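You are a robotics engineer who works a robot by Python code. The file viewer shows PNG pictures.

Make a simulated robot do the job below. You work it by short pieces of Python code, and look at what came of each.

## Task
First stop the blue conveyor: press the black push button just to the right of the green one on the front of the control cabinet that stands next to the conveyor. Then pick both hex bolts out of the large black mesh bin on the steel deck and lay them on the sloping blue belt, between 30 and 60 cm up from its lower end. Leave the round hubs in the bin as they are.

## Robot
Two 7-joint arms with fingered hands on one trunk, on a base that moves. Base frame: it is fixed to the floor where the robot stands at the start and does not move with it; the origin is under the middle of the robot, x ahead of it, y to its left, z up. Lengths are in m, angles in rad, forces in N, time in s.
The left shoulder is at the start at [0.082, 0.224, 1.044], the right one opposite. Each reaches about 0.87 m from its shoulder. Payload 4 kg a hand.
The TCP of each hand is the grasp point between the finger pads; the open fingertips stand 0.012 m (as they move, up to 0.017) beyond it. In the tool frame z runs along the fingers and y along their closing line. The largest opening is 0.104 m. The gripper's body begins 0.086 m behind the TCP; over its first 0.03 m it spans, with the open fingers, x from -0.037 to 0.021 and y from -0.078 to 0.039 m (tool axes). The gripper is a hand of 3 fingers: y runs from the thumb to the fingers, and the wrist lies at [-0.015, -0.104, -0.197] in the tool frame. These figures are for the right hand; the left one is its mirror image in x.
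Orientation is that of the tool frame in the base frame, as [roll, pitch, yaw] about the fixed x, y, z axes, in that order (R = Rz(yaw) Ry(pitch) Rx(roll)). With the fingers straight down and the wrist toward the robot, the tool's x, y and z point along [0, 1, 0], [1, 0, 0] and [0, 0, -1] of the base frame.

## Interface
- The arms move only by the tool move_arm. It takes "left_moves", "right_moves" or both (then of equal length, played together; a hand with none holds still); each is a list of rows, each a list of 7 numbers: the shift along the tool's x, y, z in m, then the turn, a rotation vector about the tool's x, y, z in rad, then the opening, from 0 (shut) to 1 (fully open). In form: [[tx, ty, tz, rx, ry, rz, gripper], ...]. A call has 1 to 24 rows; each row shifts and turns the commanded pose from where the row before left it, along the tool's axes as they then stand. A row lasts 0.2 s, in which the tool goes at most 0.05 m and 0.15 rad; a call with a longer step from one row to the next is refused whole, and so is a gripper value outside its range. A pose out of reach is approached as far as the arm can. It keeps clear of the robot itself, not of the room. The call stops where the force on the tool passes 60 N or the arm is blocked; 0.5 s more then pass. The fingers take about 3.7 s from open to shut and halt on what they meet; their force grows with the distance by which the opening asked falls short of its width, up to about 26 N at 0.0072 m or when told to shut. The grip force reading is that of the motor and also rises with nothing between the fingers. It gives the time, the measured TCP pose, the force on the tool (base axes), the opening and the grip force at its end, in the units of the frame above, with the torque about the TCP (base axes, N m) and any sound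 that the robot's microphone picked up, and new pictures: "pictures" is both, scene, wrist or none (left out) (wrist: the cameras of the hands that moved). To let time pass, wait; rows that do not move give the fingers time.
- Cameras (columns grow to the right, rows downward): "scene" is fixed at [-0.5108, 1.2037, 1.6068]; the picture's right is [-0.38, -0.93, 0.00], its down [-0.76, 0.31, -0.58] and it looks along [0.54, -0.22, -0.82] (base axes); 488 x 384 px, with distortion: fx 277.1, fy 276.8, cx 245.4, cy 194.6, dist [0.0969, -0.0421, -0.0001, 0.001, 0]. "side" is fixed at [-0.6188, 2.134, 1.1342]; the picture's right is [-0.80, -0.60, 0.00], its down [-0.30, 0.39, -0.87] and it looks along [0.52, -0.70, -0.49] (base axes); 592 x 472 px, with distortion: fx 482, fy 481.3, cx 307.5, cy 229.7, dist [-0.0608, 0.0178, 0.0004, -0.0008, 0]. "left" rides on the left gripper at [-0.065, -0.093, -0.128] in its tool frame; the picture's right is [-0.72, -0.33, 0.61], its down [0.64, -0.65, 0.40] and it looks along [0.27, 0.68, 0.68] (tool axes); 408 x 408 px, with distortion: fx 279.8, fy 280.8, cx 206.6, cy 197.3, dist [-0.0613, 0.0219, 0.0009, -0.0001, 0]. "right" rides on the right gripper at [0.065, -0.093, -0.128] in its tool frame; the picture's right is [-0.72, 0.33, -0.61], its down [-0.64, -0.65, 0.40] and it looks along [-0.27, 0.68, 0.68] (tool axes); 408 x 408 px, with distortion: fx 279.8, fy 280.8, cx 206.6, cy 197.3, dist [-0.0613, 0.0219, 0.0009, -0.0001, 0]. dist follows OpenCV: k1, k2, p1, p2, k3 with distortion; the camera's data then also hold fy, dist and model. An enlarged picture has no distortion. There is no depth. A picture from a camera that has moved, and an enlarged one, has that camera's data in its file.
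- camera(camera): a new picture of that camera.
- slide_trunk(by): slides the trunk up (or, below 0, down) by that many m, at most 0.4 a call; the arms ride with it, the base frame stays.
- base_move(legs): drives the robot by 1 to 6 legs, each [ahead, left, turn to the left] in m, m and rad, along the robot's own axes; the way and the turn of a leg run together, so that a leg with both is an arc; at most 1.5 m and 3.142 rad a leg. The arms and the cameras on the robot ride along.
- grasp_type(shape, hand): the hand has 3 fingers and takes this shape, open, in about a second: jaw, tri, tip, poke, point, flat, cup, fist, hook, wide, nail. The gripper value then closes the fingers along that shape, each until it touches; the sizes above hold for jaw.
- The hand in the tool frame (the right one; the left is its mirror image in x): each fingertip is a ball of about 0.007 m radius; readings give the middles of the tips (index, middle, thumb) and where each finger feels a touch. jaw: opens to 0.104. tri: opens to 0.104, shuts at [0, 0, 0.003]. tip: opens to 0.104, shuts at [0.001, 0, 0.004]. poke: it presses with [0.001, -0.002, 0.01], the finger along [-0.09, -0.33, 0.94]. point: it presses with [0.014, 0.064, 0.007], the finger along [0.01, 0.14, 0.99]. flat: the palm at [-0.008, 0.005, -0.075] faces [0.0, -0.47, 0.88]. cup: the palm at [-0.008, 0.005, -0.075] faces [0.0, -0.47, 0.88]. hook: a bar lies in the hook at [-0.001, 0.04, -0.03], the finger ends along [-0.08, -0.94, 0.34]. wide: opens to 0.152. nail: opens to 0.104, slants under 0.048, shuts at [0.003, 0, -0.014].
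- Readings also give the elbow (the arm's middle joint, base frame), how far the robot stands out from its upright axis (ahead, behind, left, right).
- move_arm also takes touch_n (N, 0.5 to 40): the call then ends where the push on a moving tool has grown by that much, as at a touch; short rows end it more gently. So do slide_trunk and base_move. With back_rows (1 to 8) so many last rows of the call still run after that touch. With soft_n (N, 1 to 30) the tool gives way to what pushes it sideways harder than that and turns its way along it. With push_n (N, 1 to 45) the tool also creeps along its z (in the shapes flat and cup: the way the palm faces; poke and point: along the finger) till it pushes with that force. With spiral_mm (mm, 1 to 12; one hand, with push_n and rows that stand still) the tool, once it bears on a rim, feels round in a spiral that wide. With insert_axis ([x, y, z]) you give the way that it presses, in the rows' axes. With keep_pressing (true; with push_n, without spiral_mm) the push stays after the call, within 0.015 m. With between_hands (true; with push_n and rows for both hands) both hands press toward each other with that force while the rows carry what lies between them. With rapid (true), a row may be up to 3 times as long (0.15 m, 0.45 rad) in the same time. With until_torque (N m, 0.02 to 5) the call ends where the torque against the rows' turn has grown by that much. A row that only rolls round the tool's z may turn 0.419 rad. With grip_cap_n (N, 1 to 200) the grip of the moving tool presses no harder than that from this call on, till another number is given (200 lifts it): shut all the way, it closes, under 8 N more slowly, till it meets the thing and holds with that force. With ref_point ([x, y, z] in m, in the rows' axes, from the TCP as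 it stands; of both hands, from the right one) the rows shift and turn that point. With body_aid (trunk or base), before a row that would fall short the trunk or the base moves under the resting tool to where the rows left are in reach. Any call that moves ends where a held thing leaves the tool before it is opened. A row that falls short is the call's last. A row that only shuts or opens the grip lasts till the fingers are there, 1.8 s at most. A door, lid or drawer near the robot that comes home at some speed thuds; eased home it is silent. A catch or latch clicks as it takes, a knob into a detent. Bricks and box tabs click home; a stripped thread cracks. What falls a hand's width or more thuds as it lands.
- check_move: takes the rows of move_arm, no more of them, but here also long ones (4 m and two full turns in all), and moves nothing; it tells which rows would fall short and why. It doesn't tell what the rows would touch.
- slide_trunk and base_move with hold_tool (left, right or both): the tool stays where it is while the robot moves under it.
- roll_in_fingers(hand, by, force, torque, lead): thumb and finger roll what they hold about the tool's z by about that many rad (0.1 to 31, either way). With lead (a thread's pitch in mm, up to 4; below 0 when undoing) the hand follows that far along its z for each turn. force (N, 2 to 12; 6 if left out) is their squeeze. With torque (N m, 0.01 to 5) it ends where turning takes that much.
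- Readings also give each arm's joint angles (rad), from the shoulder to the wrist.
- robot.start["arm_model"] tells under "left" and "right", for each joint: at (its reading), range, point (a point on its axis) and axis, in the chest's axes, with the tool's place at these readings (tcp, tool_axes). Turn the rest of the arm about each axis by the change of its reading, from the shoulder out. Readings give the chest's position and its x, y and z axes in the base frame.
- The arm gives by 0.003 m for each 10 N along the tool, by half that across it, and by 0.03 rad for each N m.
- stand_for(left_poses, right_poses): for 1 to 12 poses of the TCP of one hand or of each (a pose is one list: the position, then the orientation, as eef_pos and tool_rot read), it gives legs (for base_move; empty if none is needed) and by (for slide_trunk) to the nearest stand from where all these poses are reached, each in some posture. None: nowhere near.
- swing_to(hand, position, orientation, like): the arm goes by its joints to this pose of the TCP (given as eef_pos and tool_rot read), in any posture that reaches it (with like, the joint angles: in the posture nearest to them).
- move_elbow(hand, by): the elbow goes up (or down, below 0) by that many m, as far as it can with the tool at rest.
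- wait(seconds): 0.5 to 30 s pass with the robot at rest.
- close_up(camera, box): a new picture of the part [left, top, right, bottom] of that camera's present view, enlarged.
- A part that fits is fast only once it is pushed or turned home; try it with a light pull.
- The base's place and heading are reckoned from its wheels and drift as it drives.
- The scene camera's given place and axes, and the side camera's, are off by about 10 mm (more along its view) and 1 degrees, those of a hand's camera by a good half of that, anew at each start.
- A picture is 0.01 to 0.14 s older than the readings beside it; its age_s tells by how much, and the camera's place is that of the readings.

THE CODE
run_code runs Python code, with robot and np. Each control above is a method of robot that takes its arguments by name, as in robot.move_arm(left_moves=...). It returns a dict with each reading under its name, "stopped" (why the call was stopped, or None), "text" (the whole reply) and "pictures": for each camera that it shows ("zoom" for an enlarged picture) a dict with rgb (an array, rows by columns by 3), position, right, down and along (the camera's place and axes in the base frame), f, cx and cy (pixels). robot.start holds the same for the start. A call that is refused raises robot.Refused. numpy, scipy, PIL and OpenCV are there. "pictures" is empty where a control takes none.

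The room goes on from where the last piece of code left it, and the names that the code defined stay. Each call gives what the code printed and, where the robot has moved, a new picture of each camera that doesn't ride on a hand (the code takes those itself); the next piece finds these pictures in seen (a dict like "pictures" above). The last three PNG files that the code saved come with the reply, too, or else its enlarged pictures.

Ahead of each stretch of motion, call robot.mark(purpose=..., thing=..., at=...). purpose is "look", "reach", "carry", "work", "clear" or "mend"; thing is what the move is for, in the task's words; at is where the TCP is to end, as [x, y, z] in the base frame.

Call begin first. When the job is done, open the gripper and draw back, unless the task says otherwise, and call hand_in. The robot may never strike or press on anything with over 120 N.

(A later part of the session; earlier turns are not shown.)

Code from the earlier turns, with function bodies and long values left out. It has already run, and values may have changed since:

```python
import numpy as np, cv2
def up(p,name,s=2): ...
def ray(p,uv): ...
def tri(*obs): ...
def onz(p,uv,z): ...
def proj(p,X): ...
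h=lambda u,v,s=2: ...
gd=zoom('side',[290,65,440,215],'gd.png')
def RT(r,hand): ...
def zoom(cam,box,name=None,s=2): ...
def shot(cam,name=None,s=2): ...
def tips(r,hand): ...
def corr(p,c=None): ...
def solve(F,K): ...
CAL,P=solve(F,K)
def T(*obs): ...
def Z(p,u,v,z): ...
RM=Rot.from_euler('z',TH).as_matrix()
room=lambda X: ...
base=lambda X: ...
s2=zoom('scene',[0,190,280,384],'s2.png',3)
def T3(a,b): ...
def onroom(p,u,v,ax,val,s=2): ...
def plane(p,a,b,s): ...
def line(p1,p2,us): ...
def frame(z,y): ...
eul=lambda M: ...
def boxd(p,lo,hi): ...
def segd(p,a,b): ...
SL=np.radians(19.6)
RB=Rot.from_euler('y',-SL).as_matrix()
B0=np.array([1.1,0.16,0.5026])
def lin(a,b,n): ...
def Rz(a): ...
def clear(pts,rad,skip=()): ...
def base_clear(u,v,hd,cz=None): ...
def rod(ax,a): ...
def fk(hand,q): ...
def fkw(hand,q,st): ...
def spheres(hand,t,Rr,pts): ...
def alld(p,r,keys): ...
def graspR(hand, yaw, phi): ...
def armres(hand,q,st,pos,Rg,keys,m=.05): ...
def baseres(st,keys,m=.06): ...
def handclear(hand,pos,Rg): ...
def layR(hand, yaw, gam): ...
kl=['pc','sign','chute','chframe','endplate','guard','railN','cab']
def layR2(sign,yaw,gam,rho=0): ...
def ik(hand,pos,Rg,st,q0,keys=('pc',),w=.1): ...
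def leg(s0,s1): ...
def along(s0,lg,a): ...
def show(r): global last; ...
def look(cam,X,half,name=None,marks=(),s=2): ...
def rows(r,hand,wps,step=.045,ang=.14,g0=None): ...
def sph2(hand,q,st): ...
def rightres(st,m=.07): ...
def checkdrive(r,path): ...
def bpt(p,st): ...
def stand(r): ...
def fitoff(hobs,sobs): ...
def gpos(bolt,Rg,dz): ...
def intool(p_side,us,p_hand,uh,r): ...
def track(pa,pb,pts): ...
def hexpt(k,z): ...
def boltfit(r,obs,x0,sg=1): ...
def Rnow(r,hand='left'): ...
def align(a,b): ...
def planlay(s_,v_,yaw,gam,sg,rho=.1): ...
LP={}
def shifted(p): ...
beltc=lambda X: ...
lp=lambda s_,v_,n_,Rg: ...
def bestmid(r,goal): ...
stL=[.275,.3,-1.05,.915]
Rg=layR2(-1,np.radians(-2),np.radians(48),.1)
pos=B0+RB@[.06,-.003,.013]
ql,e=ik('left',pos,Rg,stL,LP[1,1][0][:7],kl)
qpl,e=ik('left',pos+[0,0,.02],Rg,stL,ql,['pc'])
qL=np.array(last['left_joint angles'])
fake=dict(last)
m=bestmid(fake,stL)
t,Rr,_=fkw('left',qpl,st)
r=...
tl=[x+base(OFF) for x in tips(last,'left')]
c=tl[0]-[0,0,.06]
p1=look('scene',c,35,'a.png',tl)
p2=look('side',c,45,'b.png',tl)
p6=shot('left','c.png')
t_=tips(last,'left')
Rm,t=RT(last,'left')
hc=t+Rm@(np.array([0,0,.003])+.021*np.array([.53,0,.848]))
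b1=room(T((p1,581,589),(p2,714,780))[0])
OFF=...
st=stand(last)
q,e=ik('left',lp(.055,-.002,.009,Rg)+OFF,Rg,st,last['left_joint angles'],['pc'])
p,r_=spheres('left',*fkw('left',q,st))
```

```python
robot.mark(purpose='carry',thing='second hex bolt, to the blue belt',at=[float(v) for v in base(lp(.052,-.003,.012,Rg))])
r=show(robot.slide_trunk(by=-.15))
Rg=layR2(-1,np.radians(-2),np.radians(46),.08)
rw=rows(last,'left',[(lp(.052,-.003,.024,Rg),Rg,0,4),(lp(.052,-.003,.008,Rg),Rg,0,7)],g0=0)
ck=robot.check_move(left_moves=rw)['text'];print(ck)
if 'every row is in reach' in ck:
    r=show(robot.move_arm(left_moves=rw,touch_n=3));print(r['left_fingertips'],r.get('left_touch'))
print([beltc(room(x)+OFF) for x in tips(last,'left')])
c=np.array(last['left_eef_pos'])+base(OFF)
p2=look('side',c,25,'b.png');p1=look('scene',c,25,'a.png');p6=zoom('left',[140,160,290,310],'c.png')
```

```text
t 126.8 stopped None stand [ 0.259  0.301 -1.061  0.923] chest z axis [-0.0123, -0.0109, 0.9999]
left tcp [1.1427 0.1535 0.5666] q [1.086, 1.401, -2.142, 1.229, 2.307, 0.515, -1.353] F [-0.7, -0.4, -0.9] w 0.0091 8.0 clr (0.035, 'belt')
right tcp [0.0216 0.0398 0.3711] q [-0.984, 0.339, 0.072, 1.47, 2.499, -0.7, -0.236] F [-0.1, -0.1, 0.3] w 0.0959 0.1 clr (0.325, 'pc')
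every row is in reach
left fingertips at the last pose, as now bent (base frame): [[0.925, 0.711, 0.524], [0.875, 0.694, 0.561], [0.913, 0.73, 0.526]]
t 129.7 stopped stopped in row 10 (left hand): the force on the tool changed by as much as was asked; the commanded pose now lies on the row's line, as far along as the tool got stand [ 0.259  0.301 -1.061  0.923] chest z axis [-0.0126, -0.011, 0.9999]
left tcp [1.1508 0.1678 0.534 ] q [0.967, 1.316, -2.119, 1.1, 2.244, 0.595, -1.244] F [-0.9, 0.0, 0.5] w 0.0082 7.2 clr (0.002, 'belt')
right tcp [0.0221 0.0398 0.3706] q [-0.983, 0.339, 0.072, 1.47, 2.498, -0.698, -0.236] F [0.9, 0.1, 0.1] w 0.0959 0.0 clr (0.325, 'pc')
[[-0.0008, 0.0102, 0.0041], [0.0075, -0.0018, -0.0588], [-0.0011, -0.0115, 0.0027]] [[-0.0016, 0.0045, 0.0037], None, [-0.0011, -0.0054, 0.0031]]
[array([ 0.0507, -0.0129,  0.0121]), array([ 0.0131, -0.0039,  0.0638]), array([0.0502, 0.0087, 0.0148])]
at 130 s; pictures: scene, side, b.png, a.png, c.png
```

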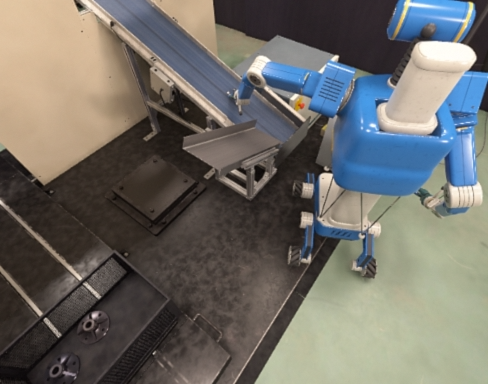

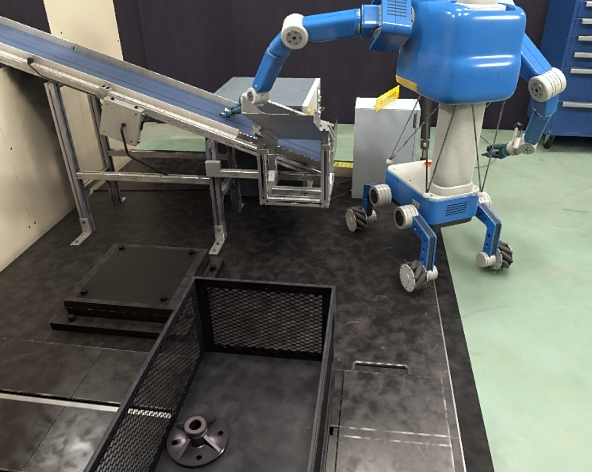

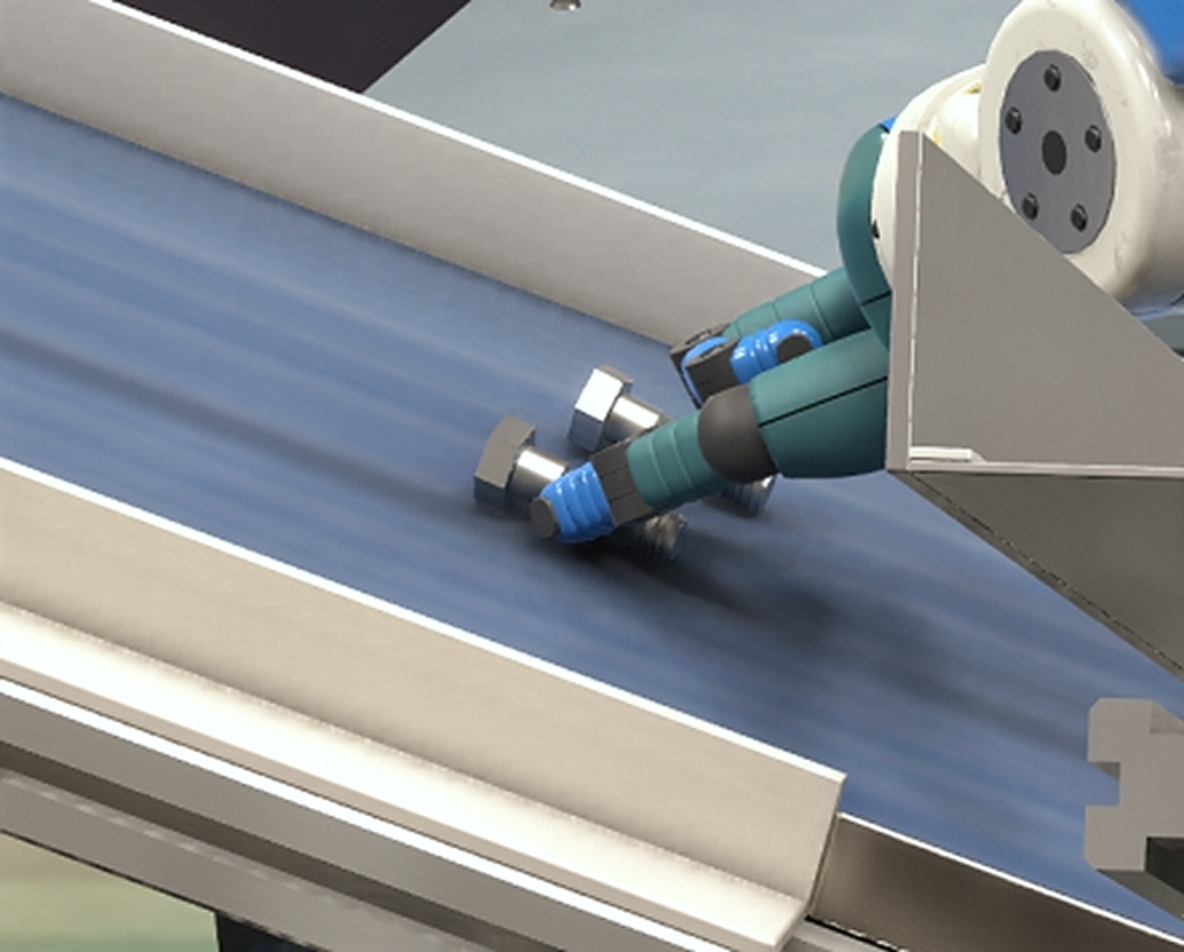

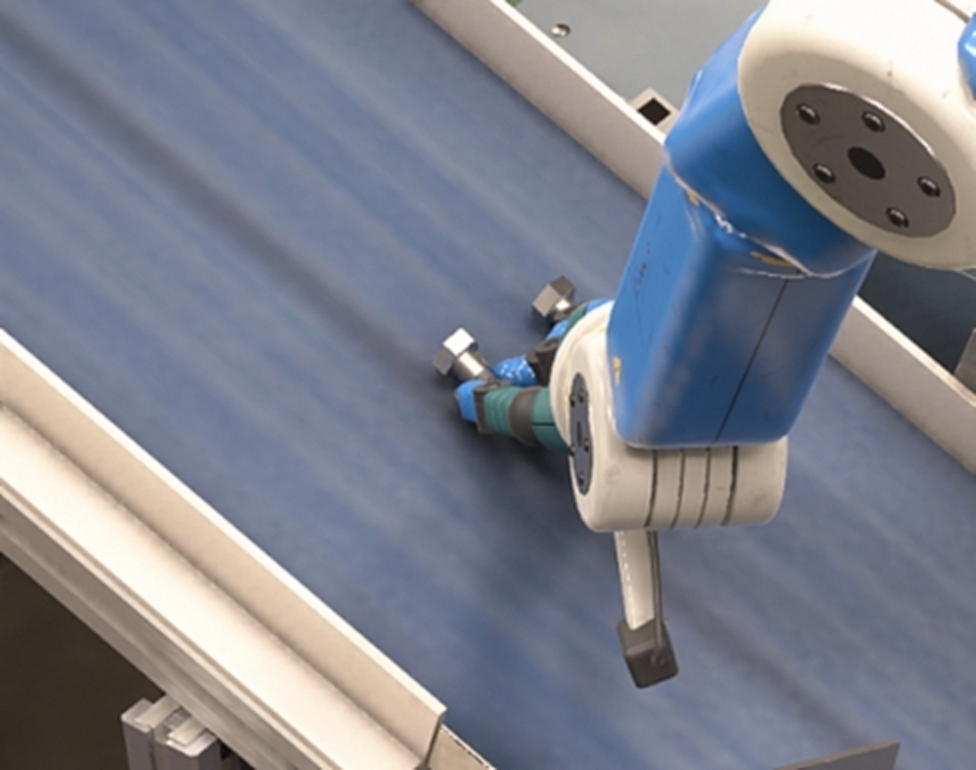

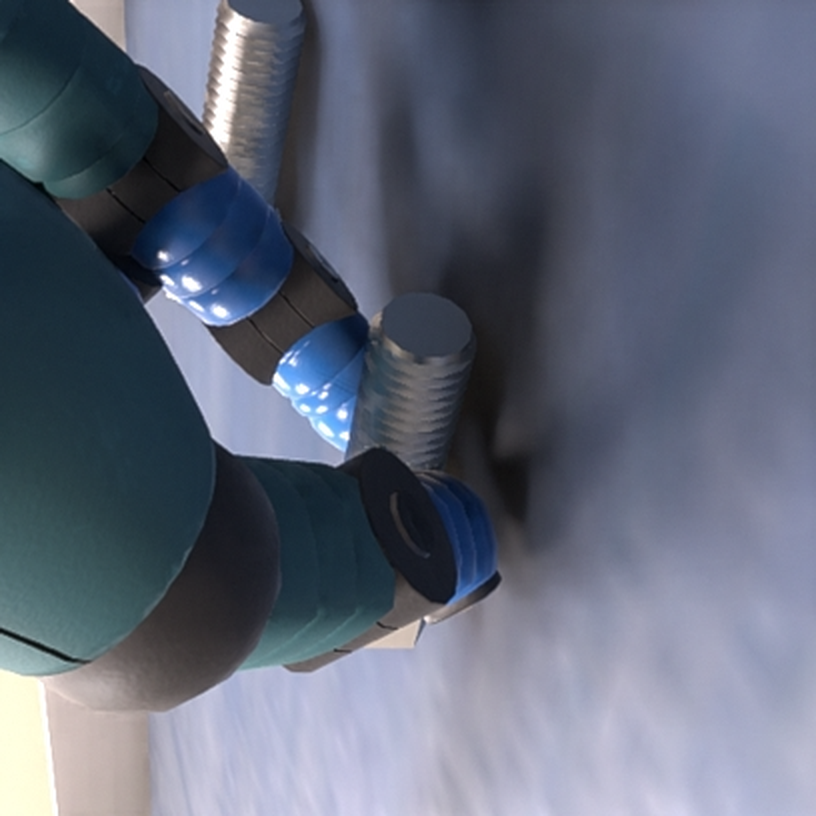

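```python
tcp=room(last['left_eef_pos'])
robot.mark(purpose='clear',thing='second hex bolt on the blue belt',at=[float(v) for v in base(tcp+RB@[0,0,.07]+[0,0,.12])])
rw=rows(last,'left',[(tcp,None,.15,3),(tcp,None,.27,2),(tcp+RB@[0,0,.03],None,.34,3),(tcp+RB@[0,0,.07],None,1,6)],g0=.06)
ck=robot.check_move(left_moves=rw)['text'];print(ck)
r=show(robot.move_arm(left_moves=rw));print(r.get('heard'))
ref2=look('side',c,25)
r=show(robot.slide_trunk(by=.12))
p2=look('side',c,25,'b.png');p1=look('scene',c,25,'a.png');p3=zoom('scene',[190,40,350,165],'c.png')
```

```text
every row is in reach
left fingertips at the last pose, as now bent (base frame): [[0.902, 0.699, 0.596], [0.852, 0.681, 0.634], [0.891, 0.718, 0.599]]
t 133.6 stopped None stand [ 0.259  0.301 -1.061  0.923] chest z axis [-0.0123, -0.0109, 0.9999]
left tcp [1.126  0.1674 0.5998] q [1.138, 1.534, -2.133, 1.412, 2.37, 0.565, -1.506] F [0.0, 1.0, 0.4] w 0.1027 0.1 clr (0.035, 'chframe')
right tcp [0.0221 0.0398 0.3706] q [-0.983, 0.339, 0.072, 1.47, 2.499, -0.698, -0.236] F [0.3, -0.2, 0.1] w 0.0959 0.1 clr (0.325, 'pc')
None
t 135.6 stopped None stand [ 0.259  0.301 -1.061  1.045] chest z axis [-0.0124, -0.0109, 0.9999]
left tcp [1.1283 0.1674 0.7191] q [1.143, 1.525, -2.149, 1.398, 2.36, 0.567, -1.485] F [-0.6, -0.3, 0.4] w 0.1028 0.0 clr (0.079, 'chframe')
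right tcp [0.0215 0.0391 0.4901] q [-0.981, 0.335, 0.07, 1.47, 2.496, -0.696, -0.236] F [-0.3, 0.4, 0.8] w 0.0959 0.0 clr (0.323, 'pc')
at 136 s; pictures: scene, side, b.png, a.png, c.png
```

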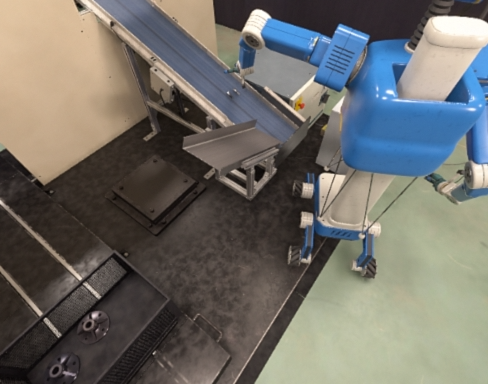

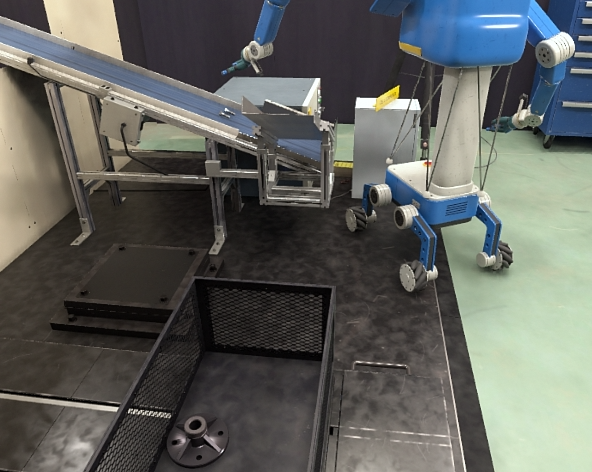

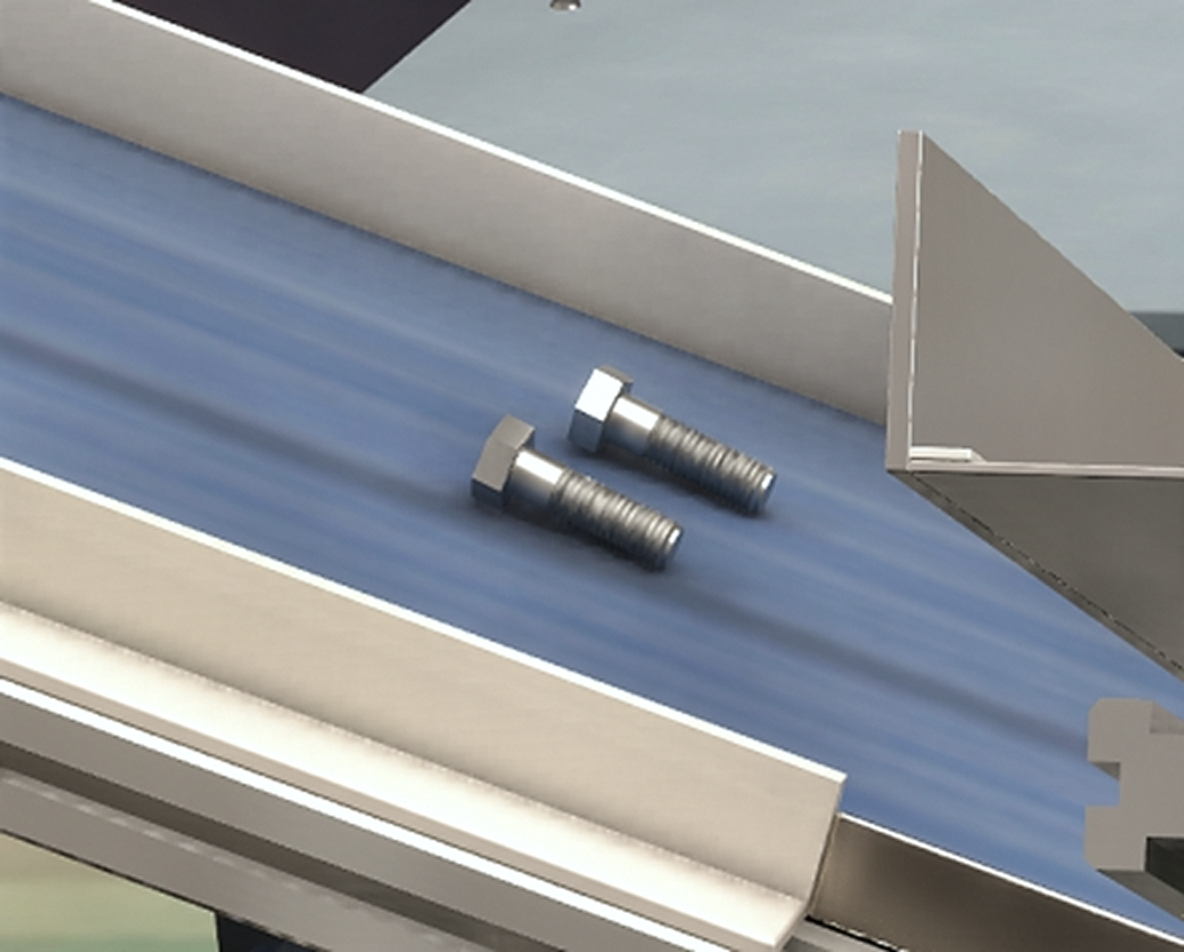

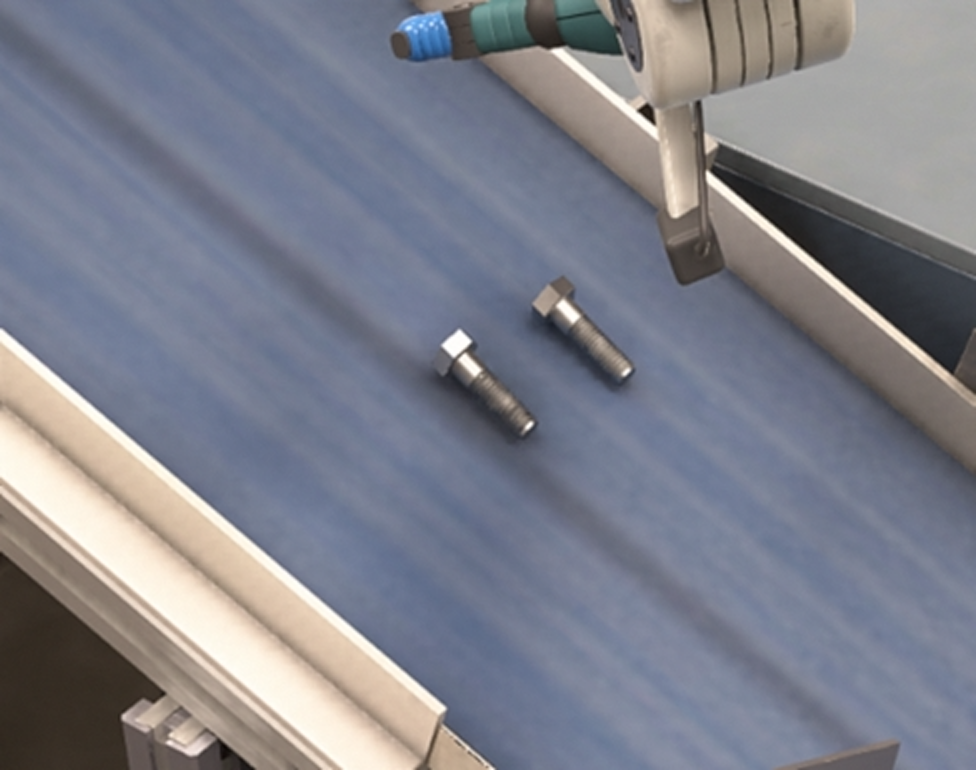

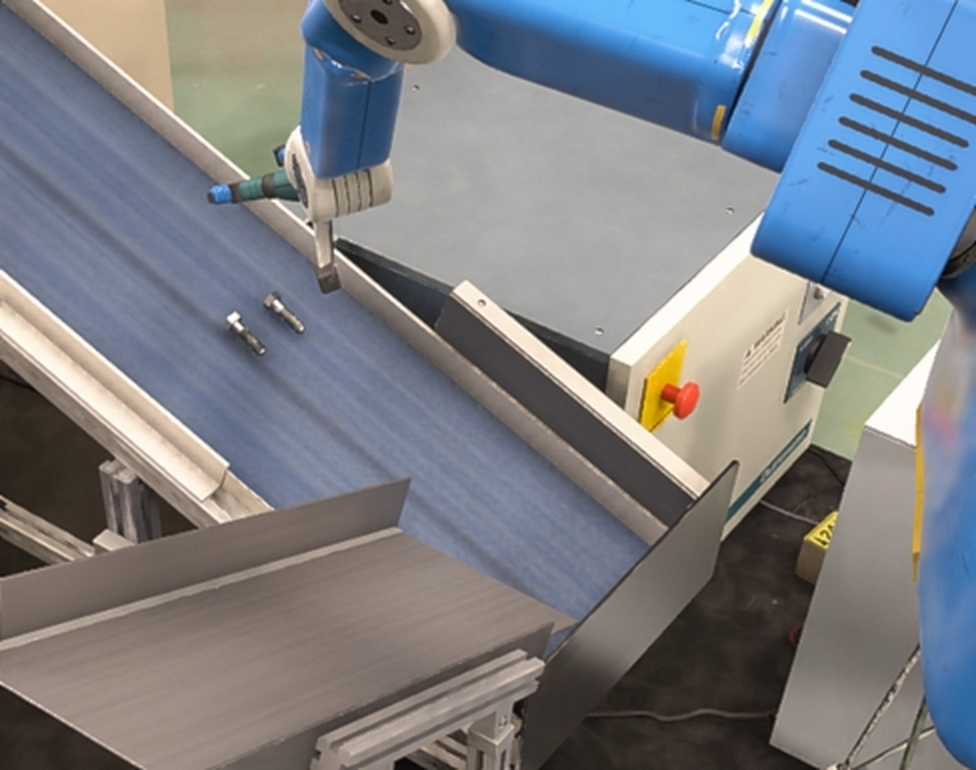

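```python
s_end=(0.672-B0[0])/np.cos(SL)
for n,a,b in[('1 head',(553,298),(600,408)),('1 tip',(625,375),(766,493)),('2 head',(455,353),(503,463)),('2 tip',(528,429),(673,548))]:
    X,e=T((p1,*a),(p2,*b));q=beltc(room(X));print(n,q,'from lower end',round(q[0]-s_end,3),e)
print('drift px',track(ref2,p2,[(610,408),(766,493),(515,455),(673,548)]))
q1=zoom('side',[290,65,440,215],'a.png',1);q2=zoom('scene',[0,190,280,384],'b.png',2);q3=zoom('side',[296,72,346,122],'c.png',1)
print('hubs px',track(s2,q2,[(307,543),(340,507),(197,693),(257,670)]),'sign',track(gd,q1,[(656,301),(805,133)]))
```

```text
1 head [ 0.0659 -0.0616  0.0131] from lower end 0.52 [0.0004, 0.0004]
1 tip [ 0.0222 -0.0585  0.0092] from lower end 0.477 [0.0005, 0.0005]
2 head [ 0.0735 -0.0062  0.0129] from lower end 0.528 [0.0001, 0.0001]
2 tip [ 0.0301 -0.0035  0.0092] from lower end 0.484 [0.0004, 0.0004]
drift px [[-0.10000000149011612, 0.10000000149011612], [-0.6000000238418579, 1.2000000476837158], [-0.4000000059604645, -0.30000001192092896], [-1.399999976158142, 3.0999999046325684]]
hubs px [[0.0, -0.0], [-0.0, -0.0], [-0.0, -0.0], [-0.10000000149011612, 0.0]] sign [[2.4000000953674316, -1.100000023841858], [0.20000000298023224, -0.20000000298023224]]
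at 136 s; pictures: a.png, b.png, c.png
```

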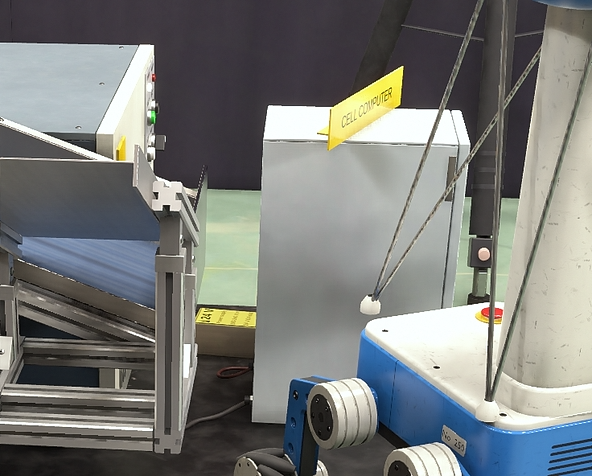

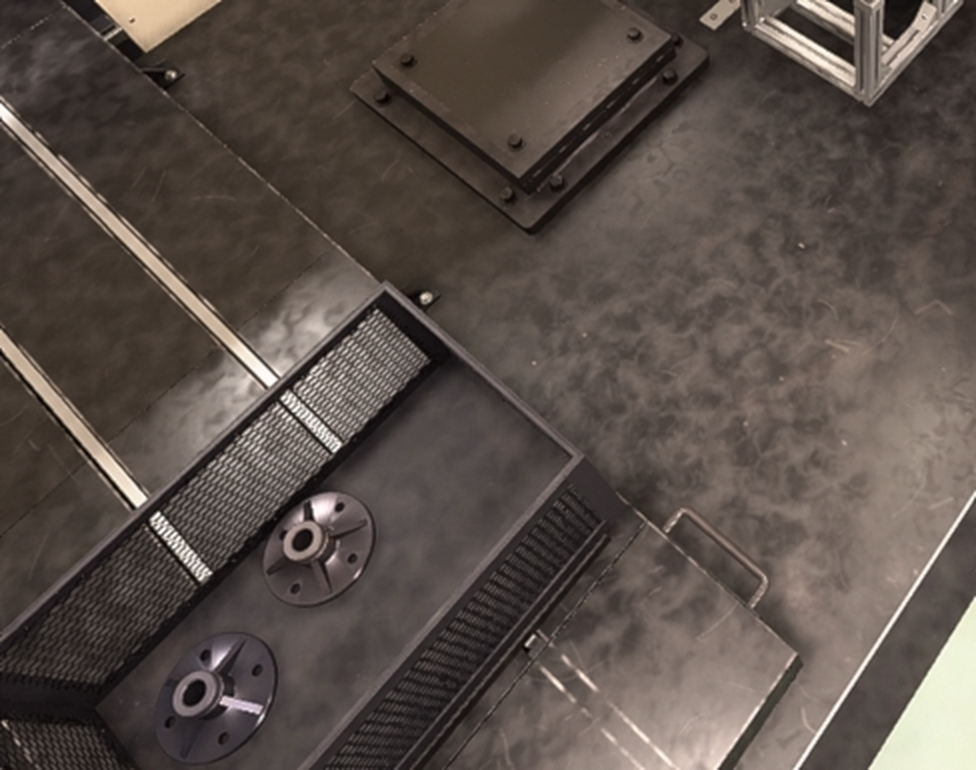

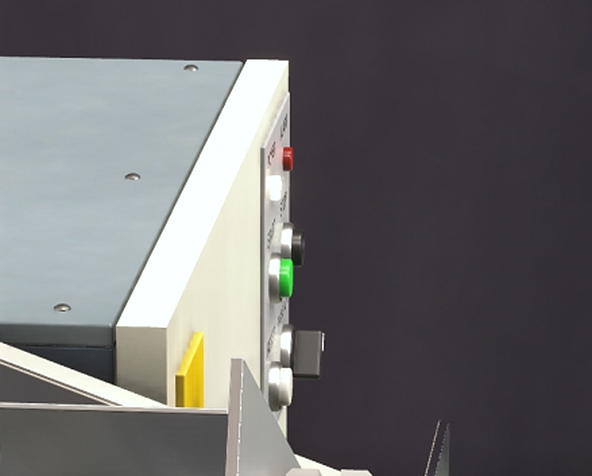

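```python
r=robot.wait(seconds=3)
p7=look('side',c,25,'b.png',s=1);print(track(p2,p7,[(610,408),(766,493),(515,455),(673,548)]))
```

```text
[[0.0, -0.0], [-0.0, 0.0], [0.0, 0.0], [-0.0, 0.0]]
at 139 s; pictures: scene, side, b.png
```

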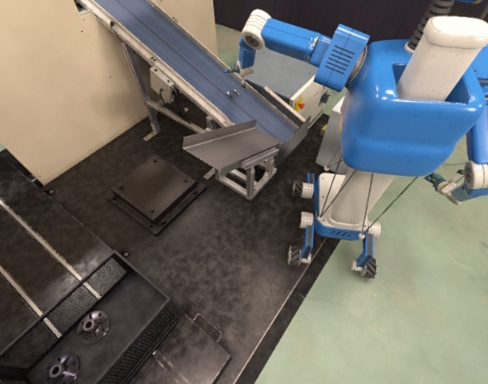

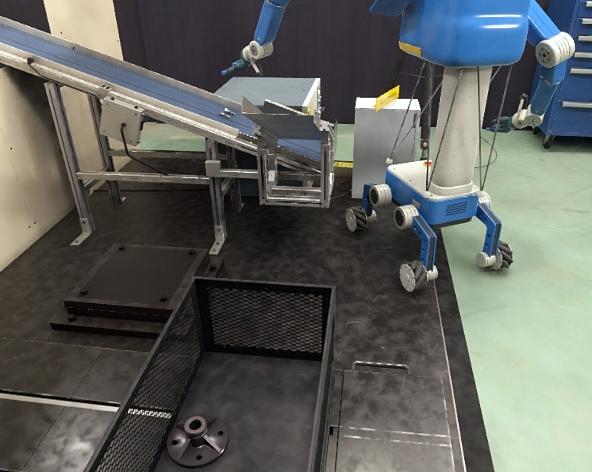

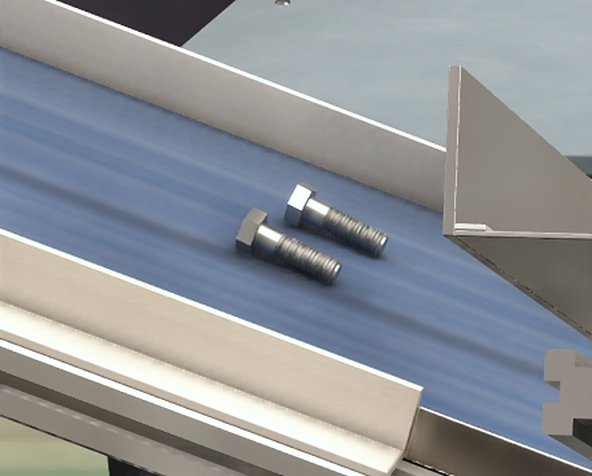

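Request:
hand_in()

```text
Handed in.
```

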